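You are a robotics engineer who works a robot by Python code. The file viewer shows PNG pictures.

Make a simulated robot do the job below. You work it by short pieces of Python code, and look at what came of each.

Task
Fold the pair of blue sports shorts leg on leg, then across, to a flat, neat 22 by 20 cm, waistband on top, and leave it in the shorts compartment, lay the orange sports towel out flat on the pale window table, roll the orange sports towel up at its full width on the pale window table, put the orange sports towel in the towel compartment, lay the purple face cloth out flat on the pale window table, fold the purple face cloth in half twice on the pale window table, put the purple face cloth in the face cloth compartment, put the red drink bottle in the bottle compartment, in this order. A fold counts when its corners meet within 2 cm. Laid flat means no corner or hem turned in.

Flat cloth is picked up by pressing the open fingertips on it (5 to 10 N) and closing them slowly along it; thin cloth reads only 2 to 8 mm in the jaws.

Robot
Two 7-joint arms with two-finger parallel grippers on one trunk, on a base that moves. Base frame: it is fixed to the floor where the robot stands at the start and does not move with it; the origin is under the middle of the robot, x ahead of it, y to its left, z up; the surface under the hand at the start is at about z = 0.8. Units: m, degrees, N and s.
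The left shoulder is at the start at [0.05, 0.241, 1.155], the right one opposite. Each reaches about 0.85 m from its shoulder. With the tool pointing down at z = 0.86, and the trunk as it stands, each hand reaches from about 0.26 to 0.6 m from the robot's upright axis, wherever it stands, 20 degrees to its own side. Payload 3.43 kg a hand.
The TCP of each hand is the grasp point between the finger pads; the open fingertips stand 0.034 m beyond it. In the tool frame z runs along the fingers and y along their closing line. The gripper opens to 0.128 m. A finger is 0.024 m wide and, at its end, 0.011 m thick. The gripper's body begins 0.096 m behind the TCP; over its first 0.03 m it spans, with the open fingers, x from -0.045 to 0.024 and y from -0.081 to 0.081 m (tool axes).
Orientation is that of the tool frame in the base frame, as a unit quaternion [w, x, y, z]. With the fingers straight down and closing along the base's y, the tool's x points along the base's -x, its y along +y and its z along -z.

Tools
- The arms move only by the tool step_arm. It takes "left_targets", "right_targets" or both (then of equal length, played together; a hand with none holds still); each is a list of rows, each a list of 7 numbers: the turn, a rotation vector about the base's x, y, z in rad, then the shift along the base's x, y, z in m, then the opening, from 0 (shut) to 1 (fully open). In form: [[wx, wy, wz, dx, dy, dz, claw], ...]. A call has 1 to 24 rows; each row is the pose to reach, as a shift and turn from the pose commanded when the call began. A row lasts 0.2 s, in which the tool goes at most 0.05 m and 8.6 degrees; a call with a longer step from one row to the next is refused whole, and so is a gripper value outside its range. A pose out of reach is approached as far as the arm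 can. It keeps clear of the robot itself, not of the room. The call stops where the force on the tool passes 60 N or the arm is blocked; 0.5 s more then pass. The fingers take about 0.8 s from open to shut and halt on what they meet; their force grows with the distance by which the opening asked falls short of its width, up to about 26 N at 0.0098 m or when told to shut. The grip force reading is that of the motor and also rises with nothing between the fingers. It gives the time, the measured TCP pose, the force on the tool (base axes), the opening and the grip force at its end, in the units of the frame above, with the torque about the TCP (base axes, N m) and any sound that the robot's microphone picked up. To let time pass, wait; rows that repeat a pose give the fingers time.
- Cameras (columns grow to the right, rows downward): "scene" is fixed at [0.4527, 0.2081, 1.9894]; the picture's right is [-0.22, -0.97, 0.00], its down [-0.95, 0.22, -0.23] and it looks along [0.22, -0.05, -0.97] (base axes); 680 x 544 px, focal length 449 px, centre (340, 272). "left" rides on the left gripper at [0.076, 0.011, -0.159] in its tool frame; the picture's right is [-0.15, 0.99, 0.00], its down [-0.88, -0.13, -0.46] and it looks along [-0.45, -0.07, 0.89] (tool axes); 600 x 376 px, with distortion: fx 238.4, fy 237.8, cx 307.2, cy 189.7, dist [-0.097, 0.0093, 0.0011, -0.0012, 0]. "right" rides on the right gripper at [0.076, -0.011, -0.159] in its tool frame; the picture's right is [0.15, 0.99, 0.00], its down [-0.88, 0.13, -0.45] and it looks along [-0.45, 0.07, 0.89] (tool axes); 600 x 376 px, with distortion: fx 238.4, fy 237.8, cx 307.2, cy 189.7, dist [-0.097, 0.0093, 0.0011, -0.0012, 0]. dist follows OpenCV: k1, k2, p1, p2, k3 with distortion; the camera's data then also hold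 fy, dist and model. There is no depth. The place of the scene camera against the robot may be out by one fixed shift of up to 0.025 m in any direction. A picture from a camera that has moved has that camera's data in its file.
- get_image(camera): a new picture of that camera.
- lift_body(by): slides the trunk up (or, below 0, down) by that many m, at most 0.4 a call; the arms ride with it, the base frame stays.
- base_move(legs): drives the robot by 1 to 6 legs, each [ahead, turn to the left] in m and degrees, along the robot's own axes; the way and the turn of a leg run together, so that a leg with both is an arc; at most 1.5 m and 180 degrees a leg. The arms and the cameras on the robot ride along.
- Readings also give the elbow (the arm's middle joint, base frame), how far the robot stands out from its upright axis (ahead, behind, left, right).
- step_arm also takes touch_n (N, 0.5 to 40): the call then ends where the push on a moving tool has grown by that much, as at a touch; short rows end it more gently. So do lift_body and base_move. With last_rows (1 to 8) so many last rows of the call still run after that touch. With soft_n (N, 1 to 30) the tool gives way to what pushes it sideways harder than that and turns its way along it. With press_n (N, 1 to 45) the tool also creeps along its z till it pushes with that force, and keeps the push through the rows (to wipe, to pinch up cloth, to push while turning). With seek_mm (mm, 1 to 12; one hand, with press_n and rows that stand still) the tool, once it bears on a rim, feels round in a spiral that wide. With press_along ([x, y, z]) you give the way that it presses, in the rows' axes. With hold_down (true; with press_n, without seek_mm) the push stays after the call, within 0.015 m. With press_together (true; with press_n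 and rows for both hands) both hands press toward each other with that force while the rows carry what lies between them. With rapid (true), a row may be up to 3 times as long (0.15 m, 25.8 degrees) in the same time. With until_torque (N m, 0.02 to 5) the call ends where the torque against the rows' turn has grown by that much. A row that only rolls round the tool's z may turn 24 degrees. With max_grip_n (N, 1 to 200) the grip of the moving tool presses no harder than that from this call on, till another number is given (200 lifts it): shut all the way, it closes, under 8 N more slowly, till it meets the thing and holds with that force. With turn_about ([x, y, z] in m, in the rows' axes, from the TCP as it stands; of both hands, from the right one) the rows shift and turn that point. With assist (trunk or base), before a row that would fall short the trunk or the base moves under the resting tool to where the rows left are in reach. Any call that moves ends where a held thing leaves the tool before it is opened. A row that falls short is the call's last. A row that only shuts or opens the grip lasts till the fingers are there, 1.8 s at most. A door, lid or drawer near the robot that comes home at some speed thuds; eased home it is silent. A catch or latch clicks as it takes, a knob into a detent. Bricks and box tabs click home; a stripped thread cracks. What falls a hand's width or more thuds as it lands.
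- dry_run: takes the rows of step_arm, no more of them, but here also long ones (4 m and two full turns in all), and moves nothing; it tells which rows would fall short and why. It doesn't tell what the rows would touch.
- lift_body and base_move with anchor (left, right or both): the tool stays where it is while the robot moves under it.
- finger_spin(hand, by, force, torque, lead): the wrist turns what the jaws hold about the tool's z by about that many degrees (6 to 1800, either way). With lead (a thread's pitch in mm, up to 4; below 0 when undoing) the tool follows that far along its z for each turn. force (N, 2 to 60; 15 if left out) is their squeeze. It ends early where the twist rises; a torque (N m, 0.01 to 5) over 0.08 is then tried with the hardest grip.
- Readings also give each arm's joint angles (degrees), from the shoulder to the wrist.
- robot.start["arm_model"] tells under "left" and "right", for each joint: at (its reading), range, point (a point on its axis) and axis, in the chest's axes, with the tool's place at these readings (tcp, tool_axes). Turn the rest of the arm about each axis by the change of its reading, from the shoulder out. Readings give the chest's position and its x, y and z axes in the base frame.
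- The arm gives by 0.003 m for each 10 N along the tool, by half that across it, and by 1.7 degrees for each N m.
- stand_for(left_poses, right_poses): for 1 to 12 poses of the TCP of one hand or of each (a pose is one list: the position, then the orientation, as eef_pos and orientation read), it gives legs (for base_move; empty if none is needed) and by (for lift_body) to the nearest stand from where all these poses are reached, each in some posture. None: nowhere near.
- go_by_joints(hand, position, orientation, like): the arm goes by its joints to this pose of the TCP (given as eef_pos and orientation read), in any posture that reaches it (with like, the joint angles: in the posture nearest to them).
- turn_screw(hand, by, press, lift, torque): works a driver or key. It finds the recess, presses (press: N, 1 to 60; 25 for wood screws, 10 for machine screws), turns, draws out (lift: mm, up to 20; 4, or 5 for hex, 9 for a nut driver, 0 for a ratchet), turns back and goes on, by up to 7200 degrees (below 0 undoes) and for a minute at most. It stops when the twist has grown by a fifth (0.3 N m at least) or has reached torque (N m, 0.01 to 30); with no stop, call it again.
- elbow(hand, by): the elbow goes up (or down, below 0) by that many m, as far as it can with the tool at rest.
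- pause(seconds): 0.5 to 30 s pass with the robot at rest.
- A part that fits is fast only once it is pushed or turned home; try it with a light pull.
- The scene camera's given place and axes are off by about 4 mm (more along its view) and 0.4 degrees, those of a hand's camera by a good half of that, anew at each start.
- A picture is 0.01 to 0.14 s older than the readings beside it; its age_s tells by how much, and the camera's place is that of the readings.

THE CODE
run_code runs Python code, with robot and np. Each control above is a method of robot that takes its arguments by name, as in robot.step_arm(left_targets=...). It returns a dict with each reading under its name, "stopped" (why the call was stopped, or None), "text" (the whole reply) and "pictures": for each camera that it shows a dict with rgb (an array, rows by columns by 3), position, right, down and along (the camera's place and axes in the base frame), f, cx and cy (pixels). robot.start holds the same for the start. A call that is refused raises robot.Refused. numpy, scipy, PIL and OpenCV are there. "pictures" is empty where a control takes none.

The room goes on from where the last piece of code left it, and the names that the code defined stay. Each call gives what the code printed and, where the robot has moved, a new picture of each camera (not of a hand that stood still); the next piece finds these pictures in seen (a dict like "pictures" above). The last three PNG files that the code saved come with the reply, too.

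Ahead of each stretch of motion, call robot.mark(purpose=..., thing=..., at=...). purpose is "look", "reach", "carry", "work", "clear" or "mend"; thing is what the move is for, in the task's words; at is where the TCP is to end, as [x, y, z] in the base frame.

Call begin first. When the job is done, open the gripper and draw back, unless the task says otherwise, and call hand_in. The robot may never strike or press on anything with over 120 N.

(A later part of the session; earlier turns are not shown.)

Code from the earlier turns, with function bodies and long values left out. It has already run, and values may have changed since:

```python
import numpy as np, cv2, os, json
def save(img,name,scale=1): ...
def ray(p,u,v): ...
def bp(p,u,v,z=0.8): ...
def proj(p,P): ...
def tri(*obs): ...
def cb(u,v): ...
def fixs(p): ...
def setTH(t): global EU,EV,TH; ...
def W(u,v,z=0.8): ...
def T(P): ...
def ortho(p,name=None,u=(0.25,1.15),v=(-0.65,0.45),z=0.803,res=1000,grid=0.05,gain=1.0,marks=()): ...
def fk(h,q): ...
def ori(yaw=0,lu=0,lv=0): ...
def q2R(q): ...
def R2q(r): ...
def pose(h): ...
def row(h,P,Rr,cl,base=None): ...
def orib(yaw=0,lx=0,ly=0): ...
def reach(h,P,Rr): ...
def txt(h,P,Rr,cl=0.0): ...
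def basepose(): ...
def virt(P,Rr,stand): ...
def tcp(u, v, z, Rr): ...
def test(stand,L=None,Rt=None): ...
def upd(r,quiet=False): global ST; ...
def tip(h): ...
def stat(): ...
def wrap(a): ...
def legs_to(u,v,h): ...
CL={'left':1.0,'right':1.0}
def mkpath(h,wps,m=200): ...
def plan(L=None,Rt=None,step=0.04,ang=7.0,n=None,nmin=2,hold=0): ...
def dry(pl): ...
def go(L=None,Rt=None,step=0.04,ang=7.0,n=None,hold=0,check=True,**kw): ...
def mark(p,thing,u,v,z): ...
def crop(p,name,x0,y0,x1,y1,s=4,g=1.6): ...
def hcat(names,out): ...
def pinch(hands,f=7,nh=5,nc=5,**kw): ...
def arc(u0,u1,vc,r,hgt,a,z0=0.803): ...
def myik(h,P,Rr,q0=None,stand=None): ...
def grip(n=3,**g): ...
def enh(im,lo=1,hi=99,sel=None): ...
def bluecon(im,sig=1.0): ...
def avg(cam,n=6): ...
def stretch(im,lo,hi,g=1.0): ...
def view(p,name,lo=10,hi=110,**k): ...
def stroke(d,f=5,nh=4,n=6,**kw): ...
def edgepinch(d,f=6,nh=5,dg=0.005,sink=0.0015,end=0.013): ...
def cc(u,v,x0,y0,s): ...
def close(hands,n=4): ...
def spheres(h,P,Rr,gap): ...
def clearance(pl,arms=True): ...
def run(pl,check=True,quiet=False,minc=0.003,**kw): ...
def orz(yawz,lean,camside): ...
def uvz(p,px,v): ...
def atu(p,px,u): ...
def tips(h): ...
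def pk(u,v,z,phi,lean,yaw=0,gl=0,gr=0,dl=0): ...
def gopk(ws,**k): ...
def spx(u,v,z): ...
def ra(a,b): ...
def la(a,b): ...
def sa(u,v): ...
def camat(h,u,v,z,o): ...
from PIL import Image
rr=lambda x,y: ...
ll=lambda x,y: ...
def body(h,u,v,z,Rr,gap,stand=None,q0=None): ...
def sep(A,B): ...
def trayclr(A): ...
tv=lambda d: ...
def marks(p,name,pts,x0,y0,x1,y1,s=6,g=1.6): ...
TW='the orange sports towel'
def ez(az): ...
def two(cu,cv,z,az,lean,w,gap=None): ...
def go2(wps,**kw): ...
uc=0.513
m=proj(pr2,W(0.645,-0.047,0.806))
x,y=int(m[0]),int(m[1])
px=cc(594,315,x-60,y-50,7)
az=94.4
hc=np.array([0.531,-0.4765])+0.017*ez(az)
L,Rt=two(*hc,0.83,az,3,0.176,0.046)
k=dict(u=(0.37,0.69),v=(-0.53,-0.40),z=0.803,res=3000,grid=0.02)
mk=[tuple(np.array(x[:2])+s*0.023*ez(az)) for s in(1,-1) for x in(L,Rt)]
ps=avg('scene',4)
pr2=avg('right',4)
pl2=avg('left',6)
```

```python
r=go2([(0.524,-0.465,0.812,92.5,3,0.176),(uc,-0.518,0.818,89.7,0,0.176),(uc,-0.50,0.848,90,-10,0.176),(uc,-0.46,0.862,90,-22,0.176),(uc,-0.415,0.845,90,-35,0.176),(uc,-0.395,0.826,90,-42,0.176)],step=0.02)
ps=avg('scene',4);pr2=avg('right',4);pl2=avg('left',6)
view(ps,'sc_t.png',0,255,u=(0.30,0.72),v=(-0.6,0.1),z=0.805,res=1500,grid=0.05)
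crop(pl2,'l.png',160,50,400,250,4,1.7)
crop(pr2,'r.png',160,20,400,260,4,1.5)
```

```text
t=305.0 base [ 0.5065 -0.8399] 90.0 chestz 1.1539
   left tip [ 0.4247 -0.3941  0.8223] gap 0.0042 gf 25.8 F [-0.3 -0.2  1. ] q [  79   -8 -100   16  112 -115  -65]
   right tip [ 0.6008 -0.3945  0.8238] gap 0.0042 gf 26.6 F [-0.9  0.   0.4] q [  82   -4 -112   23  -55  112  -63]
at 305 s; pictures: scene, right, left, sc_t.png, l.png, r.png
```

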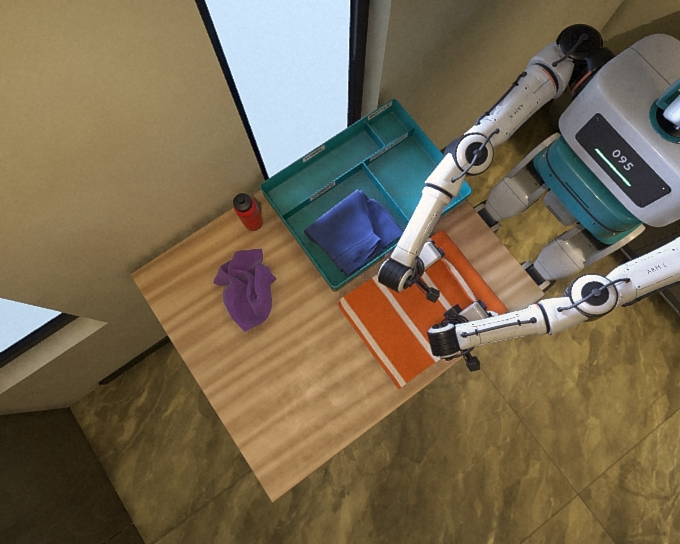

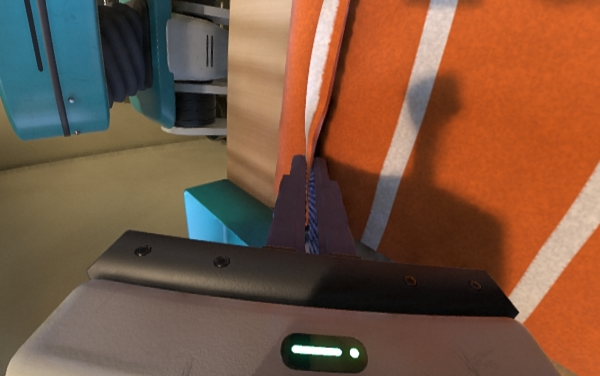

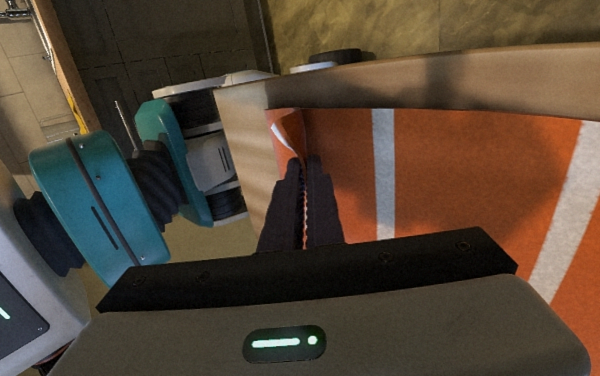

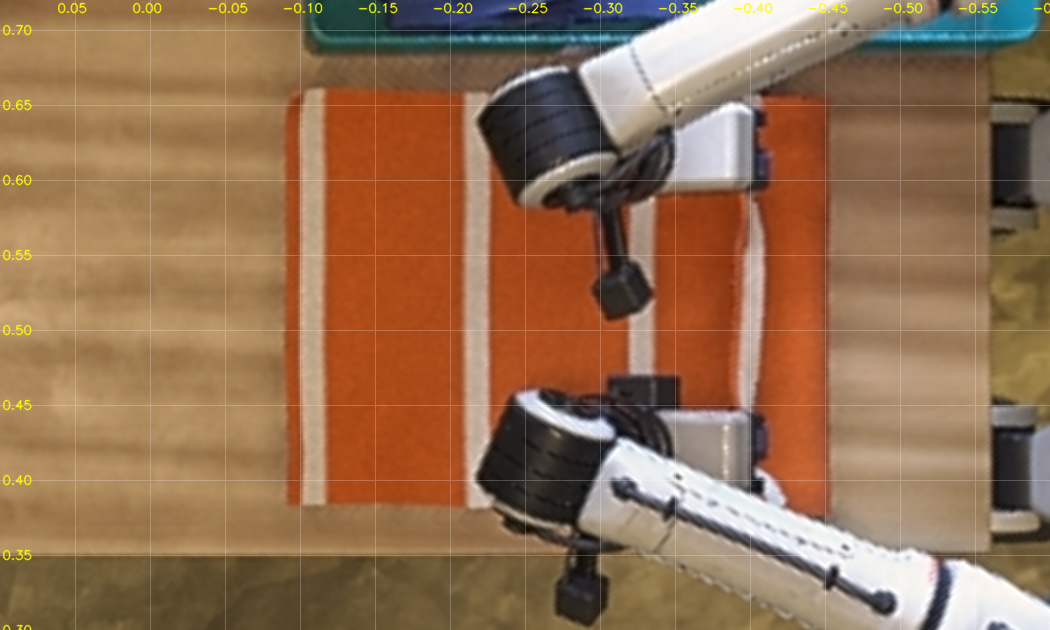

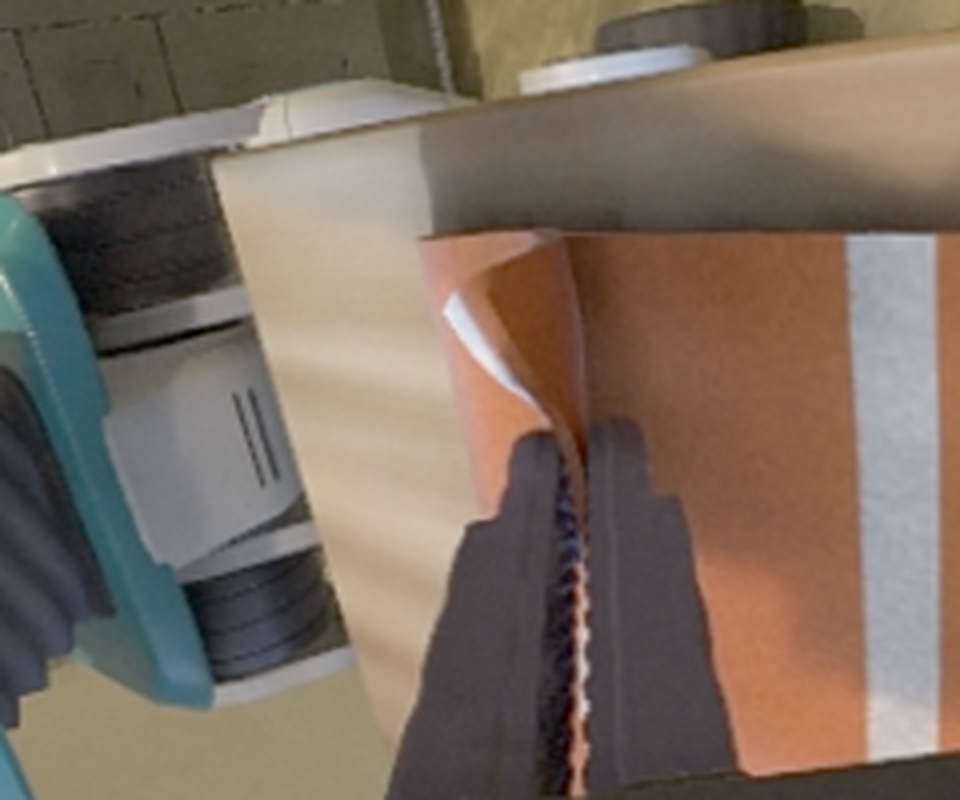

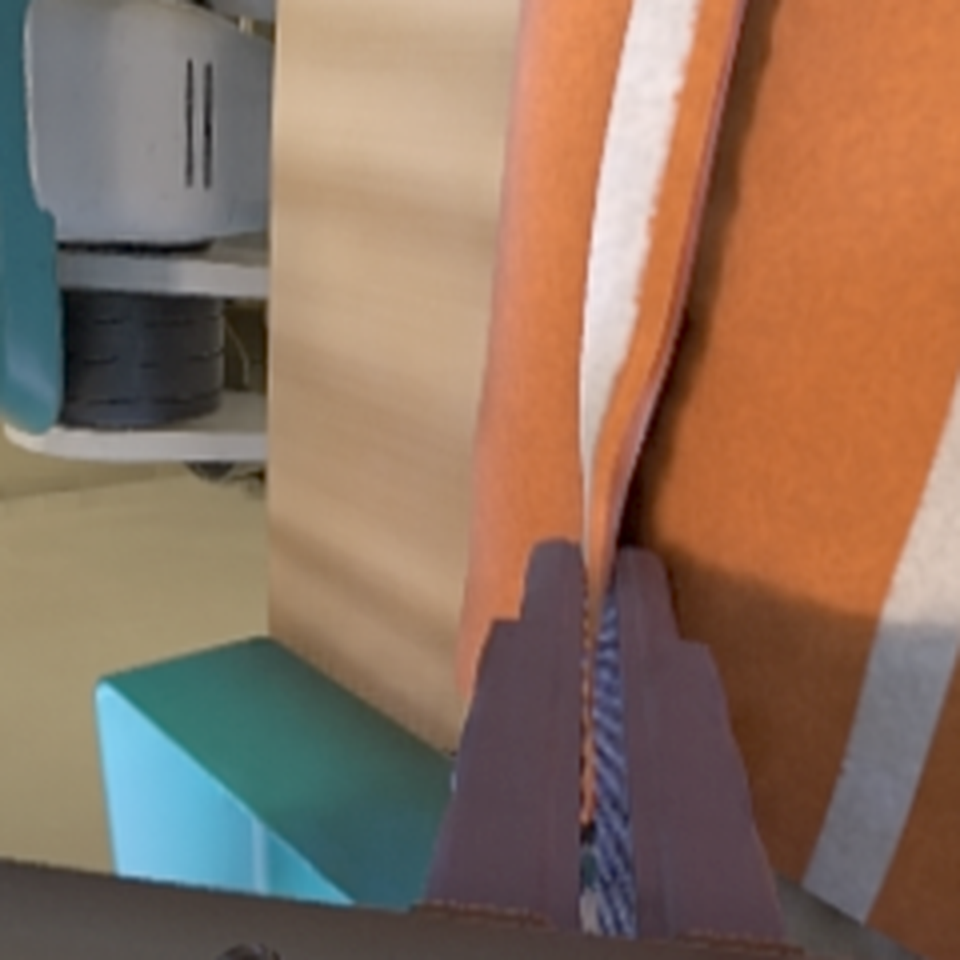

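```python
rows={}
for h in('left','right'):
    D=0.015*(-EV*np.cos(np.radians(42))+np.array([0,0,np.sin(np.radians(42))]))
    rows[h+'_targets']=[[0,0,0,*map(float,D*k),float(g/0.128)] for k,g in((0.45,0.018),(1,0.036),(1,0.036))];CL[h]=0.036/0.128
r=upd(robot.step_arm(**rows),quiet=True)
r=go2([(uc,-0.385,0.842,90,-30,0.176),(uc,-0.365,0.853,90,-15,0.176),(uc,-0.38,0.862,90,-3,0.176)],step=0.02)
ps=avg('scene',6);pr2=avg('right',4);pl2=avg('left',6)
view(ps,'sc_t.png',0,255,u=(0.30,0.72),v=(-0.6,0.0),z=0.805,res=1800,grid=0.05)
crop(pl2,'l.png',160,50,400,250,4,1.7)
crop(pr2,'r.png',160,20,400,260,4,1.5)
```

```text
t=308.4 base [ 0.5065 -0.8399] 90.0 chestz 1.1542
   left tip [ 0.4244 -0.3796  0.8612] gap 0.0363 gf 0.1 F [-1.3  0.5 -1.3] q [  96   24 -102   92   98  -81  -23]
   right tip [ 0.6004 -0.3801  0.8619] gap 0.0363 gf 0.1 F [-2.3  0.2  0.9] q [ 105   22 -114   93  -73   72  -26]
at 308 s; pictures: scene, right, left, sc_t.png, l.png, r.png
```

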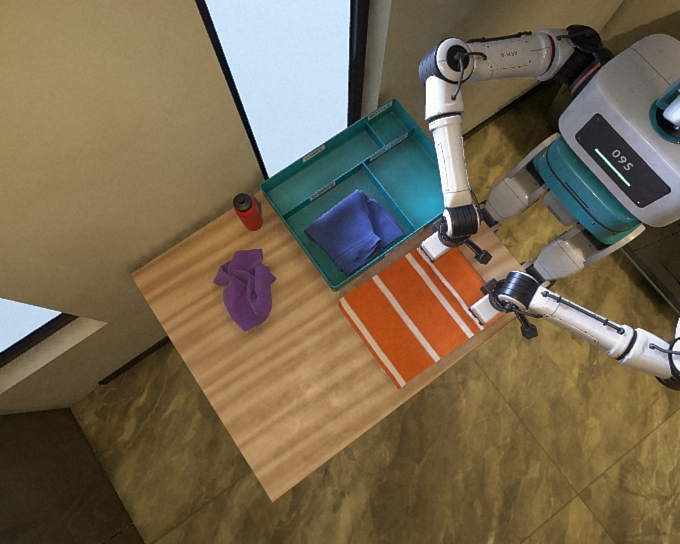

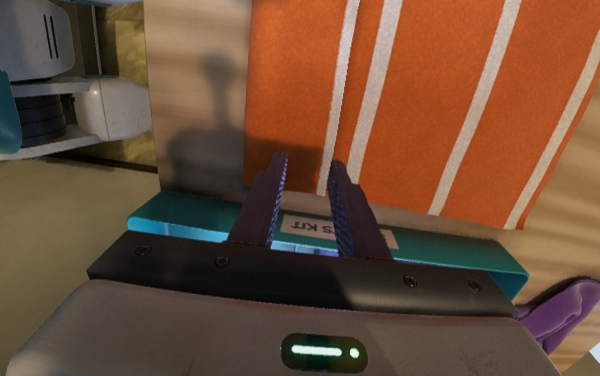

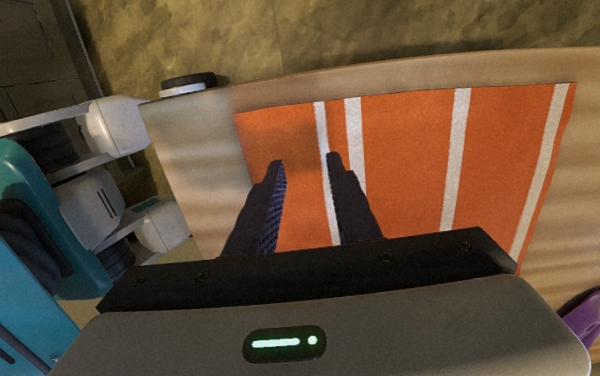

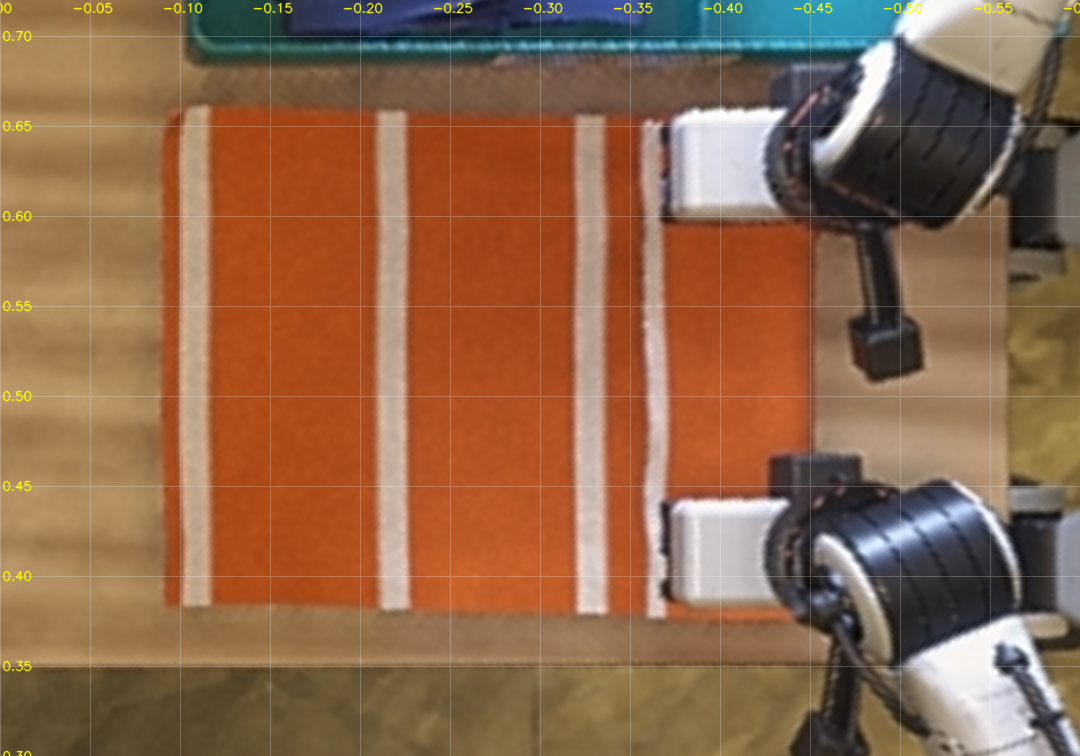

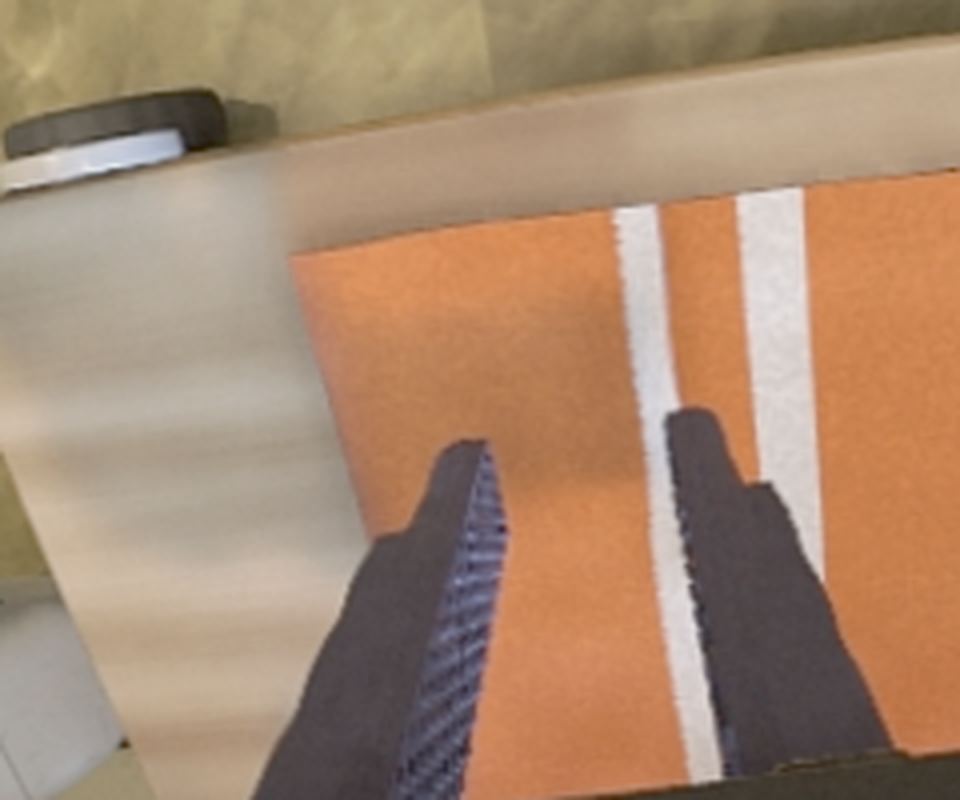

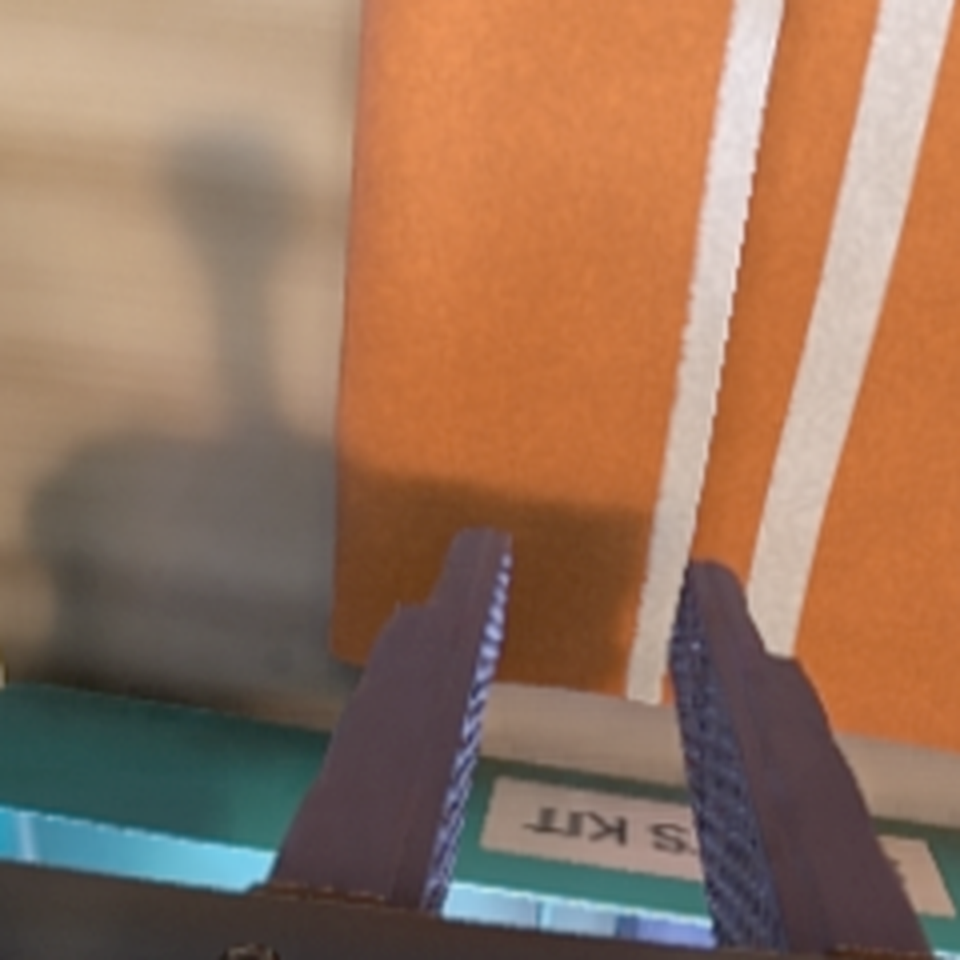

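```python
pr2=avg('right',10)
ortho(pr2,'r.png',u=(0.62,0.68),v=(-0.47,-0.30),z=0.803,res=7000,grid=0.01,gain=2.0)
for nm,q in(('rear',(331,655)),('rear2',(360,664)),('mid',(500,684)),('hem',(628,699)),('hem2',(655,703)),('body',(745,722)),('body2',(900,742))):
    px=cc(*q,160,20,4);print(nm,[tuple(T(bp(pr2,*px,z))[:2].round(4)) for z in(0.803,0.81,0.82)])
```

```text
rear [(np.float64(0.6562), np.float64(-0.4528)), (np.float64(0.6526), np.float64(-0.4507)), (np.float64(0.6473), np.float64(-0.4479))]
rear2 [(np.float64(0.6577), np.float64(-0.4438)), (np.float64(0.654), np.float64(-0.4421)), (np.float64(0.6487), np.float64(-0.4396))]
mid [(np.float64(0.6569), np.float64(-0.4014)), (np.float64(0.6532), np.float64(-0.4008)), (np.float64(0.648), np.float64(-0.4))]
hem [(np.float64(0.6551), np.float64(-0.3629)), (np.float64(0.6515), np.float64(-0.3634)), (np.float64(0.6463), np.float64(-0.3641))]
hem2 [(np.float64(0.655), np.float64(-0.3548)), (np.float64(0.6514), np.float64(-0.3555)), (np.float64(0.6462), np.float64(-0.3565))]
body [(np.float64(0.6566), np.float64(-0.327)), (np.float64(0.6529), np.float64(-0.3284)), (np.float64(0.6476), np.float64(-0.3305))]
body2 [(np.float64(0.655), np.float64(-0.2791)), (np.float64(0.6514), np.float64(-0.2819)), (np.float64(0.6462), np.float64(-0.2859))]
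at 308 s; pictures: r.png
```

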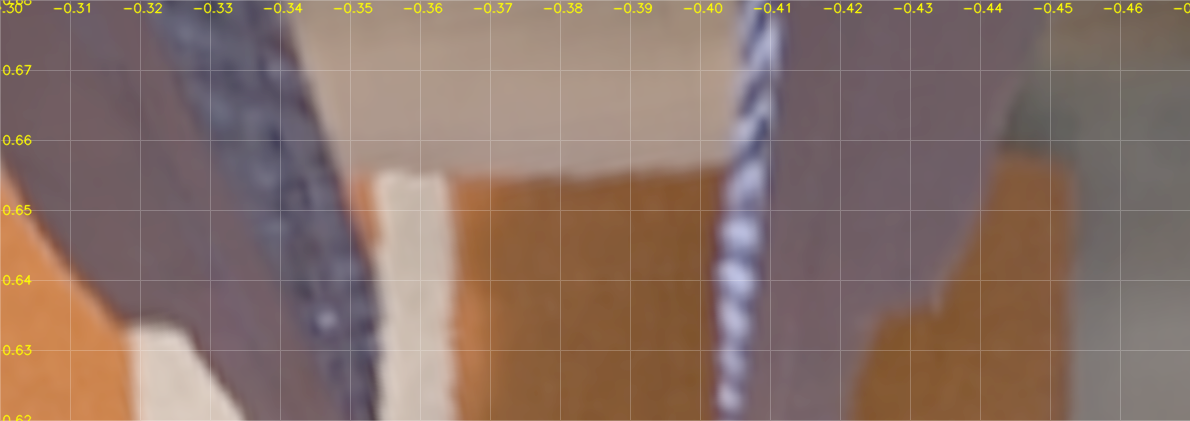

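```python
import time,scipy
print(np.__version__,scipy.__version__)
t0=time.time();A=np.random.rand(60,60,2)
for i in range(2000): B=np.sqrt((A*A).sum(2))
print(time.time()-t0)
t0=time.time();M=np.random.rand(120,120)+np.eye(120)*100
for i in range(500): np.linalg.solve(M,M[0])
print(time.time()-t0)
```

```text
2.3.5 1.16.1
0.2339332103729248
0.07953500747680664
at 308 s; pictures: none, as the robot has not moved
```

```python
class Sim:
    def __init__(s,L=0.455,N=46,c=0.009,cp=0.0,ky=30.,t=0.0032,mt=0.5,mc=0.4,mf=1.2):
        s.N=N;s.ds=L/(N-1);s.B=c**3;s.Bp=cp**3;s.ty=ky*s.ds;s.t=t;s.mt,s.mc,s.mf=mt,mc,mf
        s.x=np.c_[np.arange(N)*s.ds,np.full(N,t/2)];s.v=np.zeros((N,2));s.tp=np.zeros(N-2);s.m=s.ds/9.81
        s.kc=1500.;s.ks=60/s.ds;s.pin=None
        I,J=np.meshgrid(np.arange(N),np.arange(N-1),indexing='ij');s.far=(I<J-0)|(I>J+1)
        s.far&=(np.abs(I-(J+0.5))*s.ds>1.5*t+0.5*s.ds*0)
        s.si=np.repeat(np.arange(N-1),3);s.sw=np.tile([0,1/3,2/3],N-1);s.F=[]
    def ang(s,x):
        e=np.diff(x,axis=0);return np.arctan2(e[:-1,0]*e[1:,1]-e[:-1,1]*e[1:,0],(e[:-1]*e[1:]).sum(1)),e
    def contacts(s,x,F,F0):
        N=s.N;C=[]
        i=np.nonzero(x[:,1]<s.t/2)[0]
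        if len(i): C.append((np.c_[i,i,i],np.tile([1.,0,0],(len(i),1)),np.tile([0,1.],(len(i),1)),s.t/2-x[i,1],np.full(len(i),s.mt),np.zeros((len(i),2))))
        e=np.diff(x,axis=0);d=x[:,None]-x[None,:-1];w=np.clip((d*e).sum(2)/(e*e).sum(1),0,1);r=d-w[...,None]*e;D=np.sqrt((r*r).sum(2))
        i,j=np.nonzero((D<s.t)&s.far)
        if len(i): C.append((np.c_[i,j,j+1],np.c_[np.ones(len(i)),w[i,j]-1,-w[i,j]],r[i,j]/(D[i,j,None]+1e-9),s.t-D[i,j],np.full(len(i),s.mc),np.zeros((len(i),2))))
        P=x[s.si]*(1-s.sw[:,None])+x[s.si+1]*s.sw[:,None]
        for (o,a,th),(o0,a0,_) in zip(F,F0):
            ez_=np.array([np.sin(a),np.cos(a)]);ey=np.array([np.cos(a),-np.sin(a)]);rr=0.002
            q=np.c_[(P-o)@ey,(P-o)@ez_];cl=np.c_[np.clip(q[:,0],-th/2+rr,th/2-rr),np.clip(q[:,1],rr,0.13)];dd=q-cl;D=np.sqrt((dd*dd).sum(1))
            i=np.nonzero(D<rr+s.t/2)[0]
            if len(i):
                n=dd[i]/(D[i,None]+1e-9);n=n[:,:1]*ey+n[:,1:]*ez_
                u=P[i]-(o0+q[i,:1]*np.array([np.cos(a0),-np.sin(a0)])+q[i,1:]*np.array([np.sin(a0),np.cos(a0)]))
                C.append((np.c_[s.si[i],s.si[i]+1,s.si[i]],np.c_[1-s.sw[i],s.sw[i],np.zeros(len(i))],n,rr+s.t/2-D[i],np.full(len(i),s.mf),u))
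        return [np.concatenate(z) for z in zip(*C)] if C else None
    def step(s,F=(),dt=0.01,it=14):
        N=s.N;F0=s.F if len(s.F)==len(F) else F;x0=s.x;xt=x0+s.v*dt*0.9;xt[:,1]-=9.81*dt*dt;x=x0+np.clip(s.v*dt*0.9,-0.0012,0.0012);ar=np.arange(N-1);a2=np.arange(N-2)
        for k in range(it):
            H=np.eye(2*N)*s.m/dt**2;g=(s.m/dt**2*(x-xt)).ravel()
            th,e=s.ang(x);l=np.sqrt((e*e).sum(1));tn=e/l[:,None];pn=np.c_[-tn[:,1],tn[:,0]]
            G=np.zeros((N-1,N,2));G[ar,ar]=-tn;G[ar,ar+1]=tn;G=G.reshape(N-1,-1);g+=s.ks*G.T@(l-s.ds);H+=s.ks*G.T@G
            G=np.zeros((N-1,N,2));G[ar,ar]=-pn/l[:,None];G[ar,ar+1]=pn/l[:,None];G=G.reshape(N-1,-1)
            H+=(G.T*(np.maximum(s.ks*(l-s.ds),0)*l))@G
            G=G[1:]-G[:-1];g+=G.T@(s.B*th+s.Bp*np.clip(th-s.tp,-s.ty,s.ty))/s.ds;H+=(s.B+s.Bp)/s.ds*G.T@G
            C=s.contacts(x,F,F0)
            if C:
                ix,wt,n,p,mu,u=C;M=len(p);Wm=np.zeros((M,N))
                for z in range(3): np.add.at(Wm,(np.arange(M),ix[:,z]),wt[:,z])
                G=(Wm[:,:,None]*n[:,None]).reshape(M,-1);p0=0.0004;lam=s.kc*p*p/(p+p0);dl=s.kc*(p*p+2*p*p0)/(p+p0)**2
                g-=G.T@lam;H+=(G.T*(dl+0.02*s.kc))@G
                tt=np.c_[-n[:,1],n[:,0]];G=(Wm[:,:,None]*tt[:,None]).reshape(M,-1);uu=G@(x-x0).ravel()-(u*tt).sum(1)
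                kf=mu*lam/np.maximum(np.abs(uu),4e-6);g+=G.T@(kf*uu);H+=(G.T*kf)@G
            if s.pin:
                for i,q in s.pin: g[2*i:2*i+2]+=3e3*(x[i]-q);H[2*i,2*i]+=3e3;H[2*i+1,2*i+1]+=3e3
            dx=-np.linalg.solve(H,g).reshape(N,2);mx=np.abs(dx).max();x=x+dx*min(1,0.0007/mx)
            if mx<8e-6: break
        s.v=(x-x0)/dt;s.x=x;s.F=list(F);th,_=s.ang(x);s.tp=np.clip(s.tp,th-s.ty,th+s.ty)
    def turns(s): return s.ang(s.x)[0].sum()/2/np.pi
    def copy(s):
        import copy;return copy.deepcopy(s)
def jaws(x,y,lean,gap):
    a=-np.radians(lean);ey=np.array([np.cos(a),-np.sin(a)]);o=np.array([x,y])
    return [(o-ey*(gap/2+0.0055),a,0.011),(o+ey*(gap/2+0.0055),a,0.011)]
def one(x,y,lean,th=0.011): return [(np.array([x,y]),-np.radians(lean),th)]
def play(s,fn,wps,shots=None,sp=0.05,every=1):
    wps=np.array(wps,float);s.F=fn(*wps[0])
    for k,(a,b) in enumerate(zip(wps[:-1],wps[1:])):
        d=max(np.linalg.norm((b-a)[:2]),abs(b[2]-a[2])*0.0005,abs(b[3]-a[3])/2 if len(a)>3 else 0);n=max(2,int(d/sp/0.01))
        for i in range(n): s.step(fn(*(a+(b-a)*(i+1)/n)))
        if shots is not None and k%every==every-1: shots.append((s.x.copy(),list(s.F),s.turns()))
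def rest(s,n=40,shots=None):
    for i in range(n): s.step(())
    if shots is not None: shots.append((s.x.copy(),[],s.turns()))
def sheet(shots,name,cols=7,w=0.11,h=0.06,res=1900,t=0.0032):
    ims=[]
    for x,F,tn in shots:
        x0=x[:,0].min()-0.028;im=np.full((int(h*res),int(w*res),3),255,np.uint8);f=lambda p:np.c_[(p[:,0]-x0)*res,(h-0.003-p[:,1])*res].astype(np.int32)
        cv2.line(im,(0,int((h-0.003)*res)),(999,int((h-0.003)*res)),(120,90,50),1)
        cv2.polylines(im,[f(x)],False,(230,110,30),max(1,int(t*res*0.5)),cv2.LINE_AA);cv2.circle(im,tuple(int(v) for v in f(x)[0]),3,(0,0,0),-1)
        for o,a,th in F:
            ez_=np.array([np.sin(a),np.cos(a)]);ey=np.array([np.cos(a),-np.sin(a)])
            cv2.polylines(im,[f(np.array([o-ey*th/2,o+ey*th/2,o+ey*th/2+ez_*0.13,o-ey*th/2+ez_*0.13]))],True,(80,80,200),1,cv2.LINE_AA)
        cv2.putText(im,'%.2f x%.3f'%(tn,x0+0.028),(2,11),0,0.38,(0,0,0),1);cv2.rectangle(im,(0,0),(im.shape[1]-1,im.shape[0]-1),(200,200,200),1);ims.append(im)
    while len(ims)%cols: ims.append(ims[0]*0+255)
    Image.fromarray(np.vstack([np.hstack(ims[i:i+cols]) for i in range(0,len(ims),cols)])).save(name)
def folded(**k):
    s=Sim(**k);ss=np.arange(s.N)*s.ds;r=0.009;sc=0.1
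    X=np.where(ss>sc+np.pi*r/2,ss,np.where(ss<sc-np.pi*r/2,2*sc-ss,sc+np.pi*r/2-r*np.sin((sc+np.pi*r/2-ss)/r)))
    Y=np.where(ss>sc+np.pi*r/2,0,np.where(ss<sc-np.pi*r/2,2*r,r-r*np.cos((sc+np.pi*r/2-ss)/r)))+s.t/2
    s.x=np.c_[X,Y];rest(s,60);return s
t0=time.time();sh=[]
for k in(dict(c=0.009),dict(c=0.012),dict(c=0.007,cp=0.011,ky=30),dict(c=0.006,cp=0.014,ky=15)):
    s=folded(**k);sh.append((s.x,[],s.turns()));print(k,s.x[:,1].max(),s.x[:,0].min(),s.x[0])
print(time.time()-t0);sheet(sh,'sim.png',cols=4,w=0.14,res=2500)
```

```text
{'c': 0.009} 0.007627400037273508 0.10110850970348027 [0.1998 0.0047]
{'c': 0.012} 0.009749459782371305 0.10126970904847606 [0.1994 0.0047]
{'c': 0.007, 'cp': 0.011, 'ky': 30} 0.007451391429588632 0.10110144530095627 [0.2    0.0047]
{'c': 0.006, 'cp': 0.014, 'ky': 15} 0.00733875823385446 0.10110205815848392 [0.2    0.0047]
0.4604063034057617
at 308 s; pictures: sim.png
```

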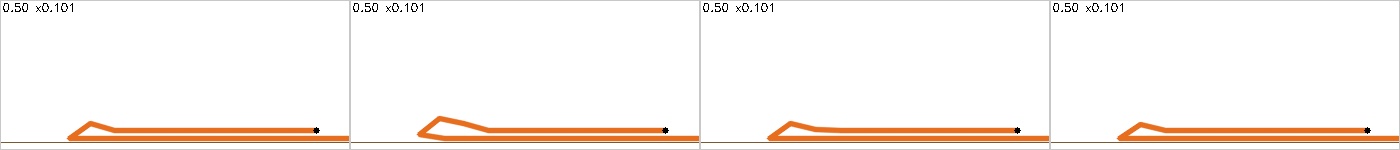

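```python
t0=time.time();sh=[]
for N in(31,46,77):
  for c in(0.012,0.015,0.018,0.021):
    s=folded(N=N,c=c);rest(s,40);sh.append((s.x,[],s.turns()));j=np.argmin(np.abs(np.arange(N)*s.ds-0.22));off=s.x[j,0]-j*s.ds
    print(N,c,'top',round(s.x[:,1].max()+0.0016,4),'flap',round(s.x[0,0]-s.x[:,0].min()+0.0016,4),'excess',round((s.x[:,0].min()-off-0.0016)-(s.x[0,0]-s.x[:,0].min()+0.0016),4))
print(time.time()-t0);sheet(sh,'sim.png',cols=4,w=0.14,res=2300,h=0.045)
```

```text
31 0.012 top 0.0173 flap 0.0955 excess 0.0091
31 0.015 top 0.0175 flap 0.0951 excess 0.0095
31 0.018 top 0.0179 flap 0.0943 excess 0.0103
31 0.021 top 0.0182 flap 0.0933 excess 0.0113
46 0.012 top 0.0113 flap 0.0997 excess -0.0
46 0.015 top 0.0162 flap 0.0977 excess 0.0035
46 0.018 top 0.0184 flap 0.0961 excess 0.0062
46 0.021 top 0.021 flap 0.0946 excess 0.0081
77 0.012 top 0.014 flap 0.0978 excess 0.0037
77 0.015 top 0.0168 flap 0.0965 excess 0.0058
77 0.018 top 0.0194 flap 0.095 excess 0.0079
77 0.021 top 0.0223 flap 0.0937 excess 0.01
2.2673025131225586
at 308 s; pictures: sim.png
```

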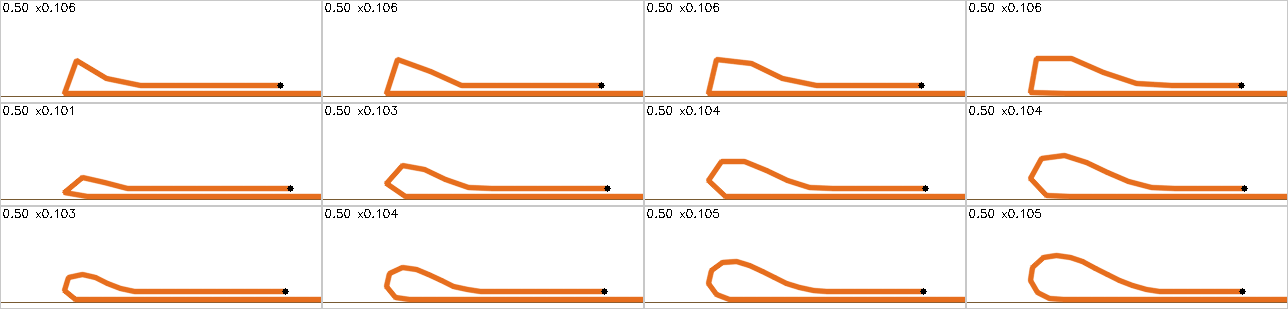

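```python
VAR=[dict(N=46,c=0.015),dict(N=31,c=0.014),dict(N=46,c=0.011,cp=0.014,ky=25),dict(N=61,c=0.013,cp=0.010,ky=30,mc=0.45,mt=0.5)]
def tuck(s,G=0.05,shots=None,back=0.0):
    xf=s.x[0,0]-0.004
    play(s,jaws,[(xf-G/2,0.025,0,G),(xf-G/2,0.0052,0,G),(xf-0.0027,0.0052,0,0.0054)],shots,every=2)
    x1=G+0.004+0.012+back
    play(s,jaws,[(xf-0.0027,0.0052,0,0.0054),(xf-0.03,0.03,0,0.0054),(x1+0.02,0.035,0,0.0054),(x1-0.004,0.008,0,0.0054)],shots,sp=0.08,every=3)
    return x1-0.004
t0=time.time();sh=[];ST0={}
for vi,k in enumerate(VAR):
  for G in(0.05,0.07):
    s=folded(**k);x1=tuck(s,G,sh);ST0[vi,G]=(s.copy(),x1)
    play(s,jaws,[(x1,0.008,0,0.0054),(x1+0.006,0.0125,-45,0.0054)],sh)
    play(s,jaws,[(x1+0.006,0.0125,-45,0.0054),(x1+0.008,0.016,-45,0.012),(x1+0.02,0.022,-42,0.016),(x1+0.04,0.026,-40,0.016),(x1+0.055,0.05,-40,0.016)],sh,every=1);sh.pop()
    rest(s,60,sh)
print(time.time()-t0);sheet(sh,'sim.png',cols=7,w=0.12,res=1600,h=0.055)
```

```text
15.310928583145142
at 308 s; pictures: sim.png
```

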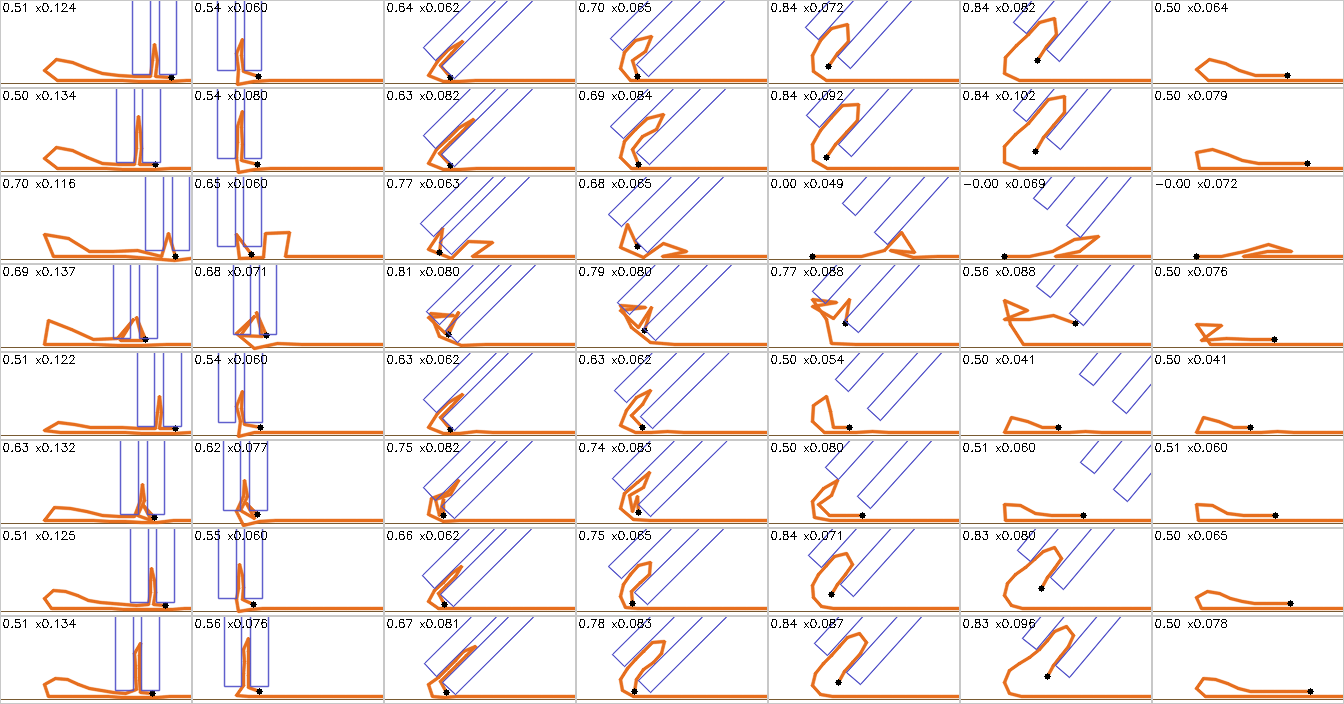

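```python
def tuck2(s,foot=0.02,G=0.035,shots=None,extra=0.012,lean=-42):
    xf=s.x[0,0]-foot;g=0.0054
    play(s,jaws,[(xf-G/2,0.025,0,G),(xf-G/2,0.0056,0,G),(xf-g/2,0.0056,0,g)],shots,every=2)
    s1=foot+G   # material coordinate where the body leg leaves the jaws
    top=foot+extra          # top layer behind the jaws
    xe=s1+2*top+0.014       # end place of the fingertips
    play(s,jaws,[(xf-g/2,0.0056,0,g),((xf+xe)/2-0.012,foot+0.022,lean*0.5,g),(xe-foot-0.006,foot+0.016,lean,g)],shots,sp=0.08,every=2)
    play(s,jaws,[(xe-foot-0.006,foot+0.016,lean,g),(xe-foot*0.4,0.010+foot*0.5,lean,g),(xe,0.0135,lean,g)],shots,every=2)
    return xe
def release(s,xe,shots,lean=-42,y=0.0135):
    c_,s_=np.cos(np.radians(lean)),-np.sin(np.radians(lean));g=0.02
    play(s,jaws,[(xe,y,lean,0.0054),(xe+0.002,y+0.004,lean+4,g),(xe+0.02,y+0.006,lean+12,g+0.006),(xe+0.035,y+0.03,lean+15,g+0.006)],shots,every=1);shots.pop()
    rest(s,70,shots)
t0=time.time();sh=[];ST1={}
for vi,k in enumerate(VAR):
  for foot in(0.015,0.028):
    s=folded(**k);xe=tuck2(s,foot,0.035,sh);sh.append((s.x.copy(),s.F,s.turns()));ST1[vi,foot]=(s.copy(),xe)
    release(s,xe,sh)
print(time.time()-t0);sheet(sh,'sim.png',cols=7,w=0.12,res=1600,h=0.07)
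```

```text
15.065618753433228
at 308 s; pictures: sim.png
```

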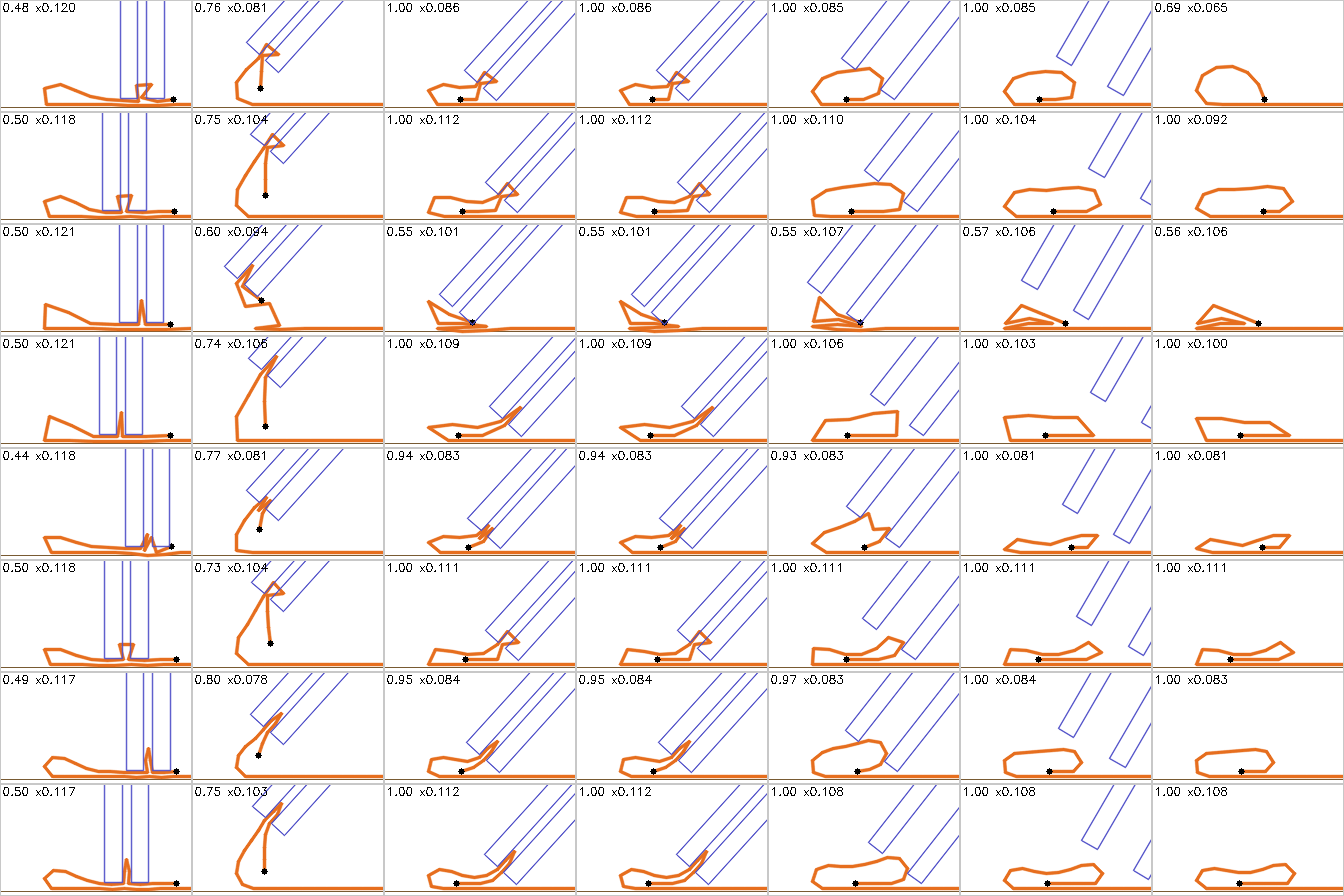

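```python
VAR=[dict(N=46,c=0.015),dict(N=31,c=0.012,cp=0.012,ky=25),dict(N=46,c=0.011,cp=0.014,ky=25),dict(N=61,c=0.013,cp=0.010,ky=30,mc=0.45,mt=0.5)]
def tube(k,a=0.028,H=0.017):
    # one full turn laid by formula: hem leg, front bend, top, rear bend
    s=Sim(**k);t=s.t;r1=(H-t)/2;r2=H/2;hl=a-0.004
    segs=[hl,np.pi*r1,a,np.pi*r2];cs=np.cumsum(segs);x0=cs[-1];P=[]
    for q in np.arange(s.N)*s.ds:
        if q>=cs[3]: P.append((q,0))
        elif q>=cs[2]: f=(q-cs[2])/r2;P.append((x0-r2*np.sin(f),r2+r2*np.cos(f)))
        elif q>=cs[1]: P.append((x0+a-(q-cs[1]),H))
        elif q>=cs[0]: f=(q-cs[0])/r1;P.append((x0+a+r1*np.sin(f),t+r1-r1*np.cos(f)))
        else: P.append((x0+a-hl+q,t))
    s.x=np.array(P)+[0,t/2];s.x[:,1]+=np.where(np.arange(s.N)*s.ds<cs[3],0.001,0);rest(s,15);return s
def ext(s):
    m=s.x[:,1]>s.t*1.3;return s.x[:,0].min()-s.t/2,s.x[m,0].max()+s.t/2 if m.any() else s.x[:,0].min(),s.x[:,1].max()+s.t/2
def palm(s,k=0.7,dist=0.09,pitch=6,shots=None):
    x0,x1,H=ext(s);xc=(x0+x1)/2;p=np.radians(pitch);h0=H*k;grow=0.05
    def pose_(d): # d: how far the roll has gone; the contact lies 0.015+d behind the tip
        b=0.015+d;return (xc+d+b*np.cos(p),h0+grow*d-b*np.sin(p)+0.0055,90-pitch)
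    a=pose_(0);w=[(a[0],H+0.012,a[2])]+[pose_(d) for d in np.linspace(0,dist,4)]
    e=w[-1];play(s,one,w[:2],None);play(s,one,w[1:],shots,sp=0.1);play(s,one,[e,(e[0],e[1]+0.03,e[2])],None,sp=0.1)
t0=time.time();sh=[]
for k in VAR:
  for kk in(0.6,0.8):
    s=tube(k);sh.append((s.x.copy(),[],s.turns()))
    for j in range(4):
        if s.turns()<0.7 or ext(s)[0]>0.42: sh+= [sh[-1]]*2;continue
        tmp=[];palm(s,kk,shots=tmp);sh.append(tmp[-1]);rest(s,50,sh)
print(time.time()-t0);sheet(sh,'sim.png',cols=9,w=0.11,res=1350,h=0.06)
```

```text
22.612327098846436
at 308 s; pictures: sim.png
```

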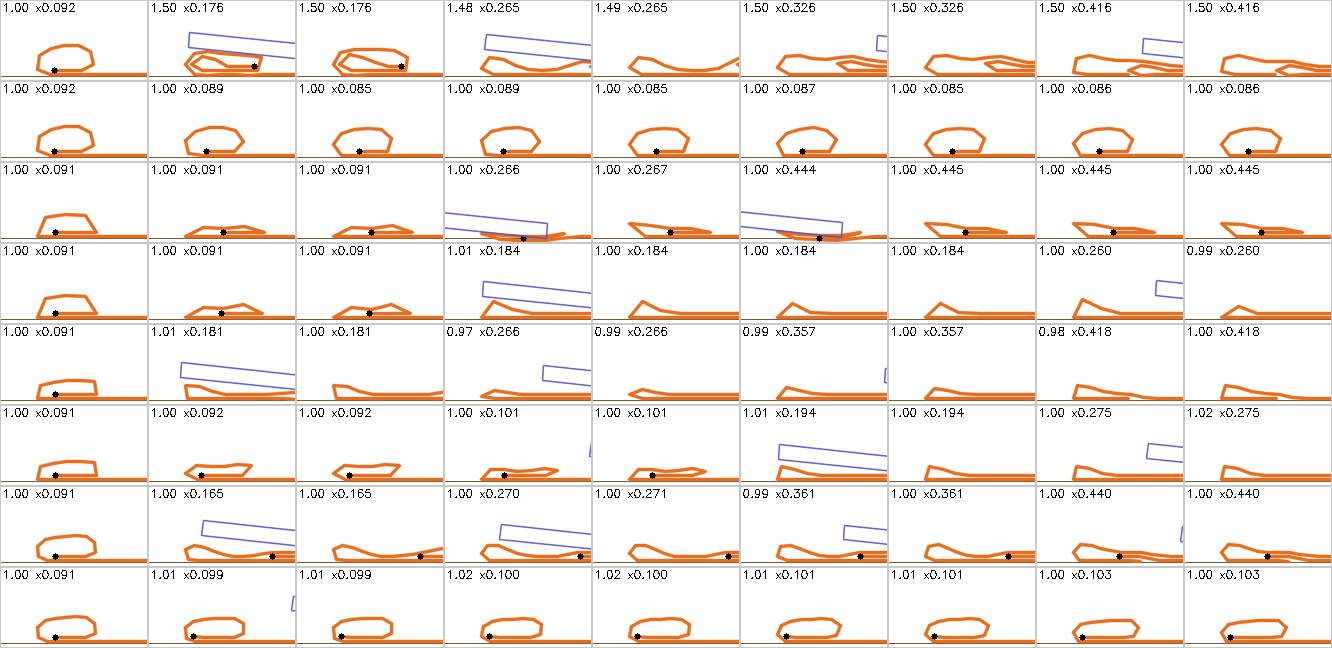

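```python
def nj(xn,yn,lean,g):   # by the near finger's inner tip corner
    l=np.radians(lean);return jaws(xn+g/2*np.cos(l),yn+g/2*np.sin(l),lean,g)
def layers(s): return int(round(s.turns()*2))+1
def cycG(s,shots=None,l0=20,f=0.6,l1=-42,lift=0.0,sq=0.85,fw=0.0):
    xr,xf,H=ext(s);a=xf-xr;n=layers(s);t=s.t;g1=(n+0.3)*t*sq;l=np.radians(l0);y0=0.011*np.sin(l)+0.0006
    xfar=xr+f*a;g0=(xfar-(xr-0.004))/np.cos(l)
    w=[(xr-0.004,H+0.01,l0,g0),(xr-0.004,y0,l0,g0),(xfar-g1-0.002,y0+0.001,l0,g1)]
    play(s,nj,w,shots)
    piv=xf-0.004;b=piv-xfar+0.006;hh=(n+1)*t
    w=[w[-1],(piv-b*0.7-g1,y0+b*0.7+lift,l0*0.3,g1),(piv-g1*0.8,b+t+0.006+lift,l1*0.5,g1),(piv+b*0.6,hh+0.006+b*0.5+lift*0.5,l1,g1),(piv+b+0.003+fw,0.004+(g1+0.011)*np.sin(-np.radians(l1)),l1,g1)]
    play(s,nj,w,shots,every=2)
    x,y,_,_=w[-1];g2=g1+0.022
    play(s,nj,[w[-1],(x-0.002,0.005+(g2+0.011)*np.sin(-np.radians(l1+8)),l1+8,g2),(x+0.012,y+0.035,l1+15,g2)],shots,every=1)
    if shots is not None: shots.pop()
    rest(s,60,shots)
t0=time.time();sh=[]
for k in VAR:
    s=tube(k)
    for j in range(3): cycG(s,sh)
print(time.time()-t0);sheet(sh,'sim.png',cols=6,w=0.12,res=1700,h=0.055)
```

```text
15.083086729049683
at 308 s; pictures: sim.png
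```

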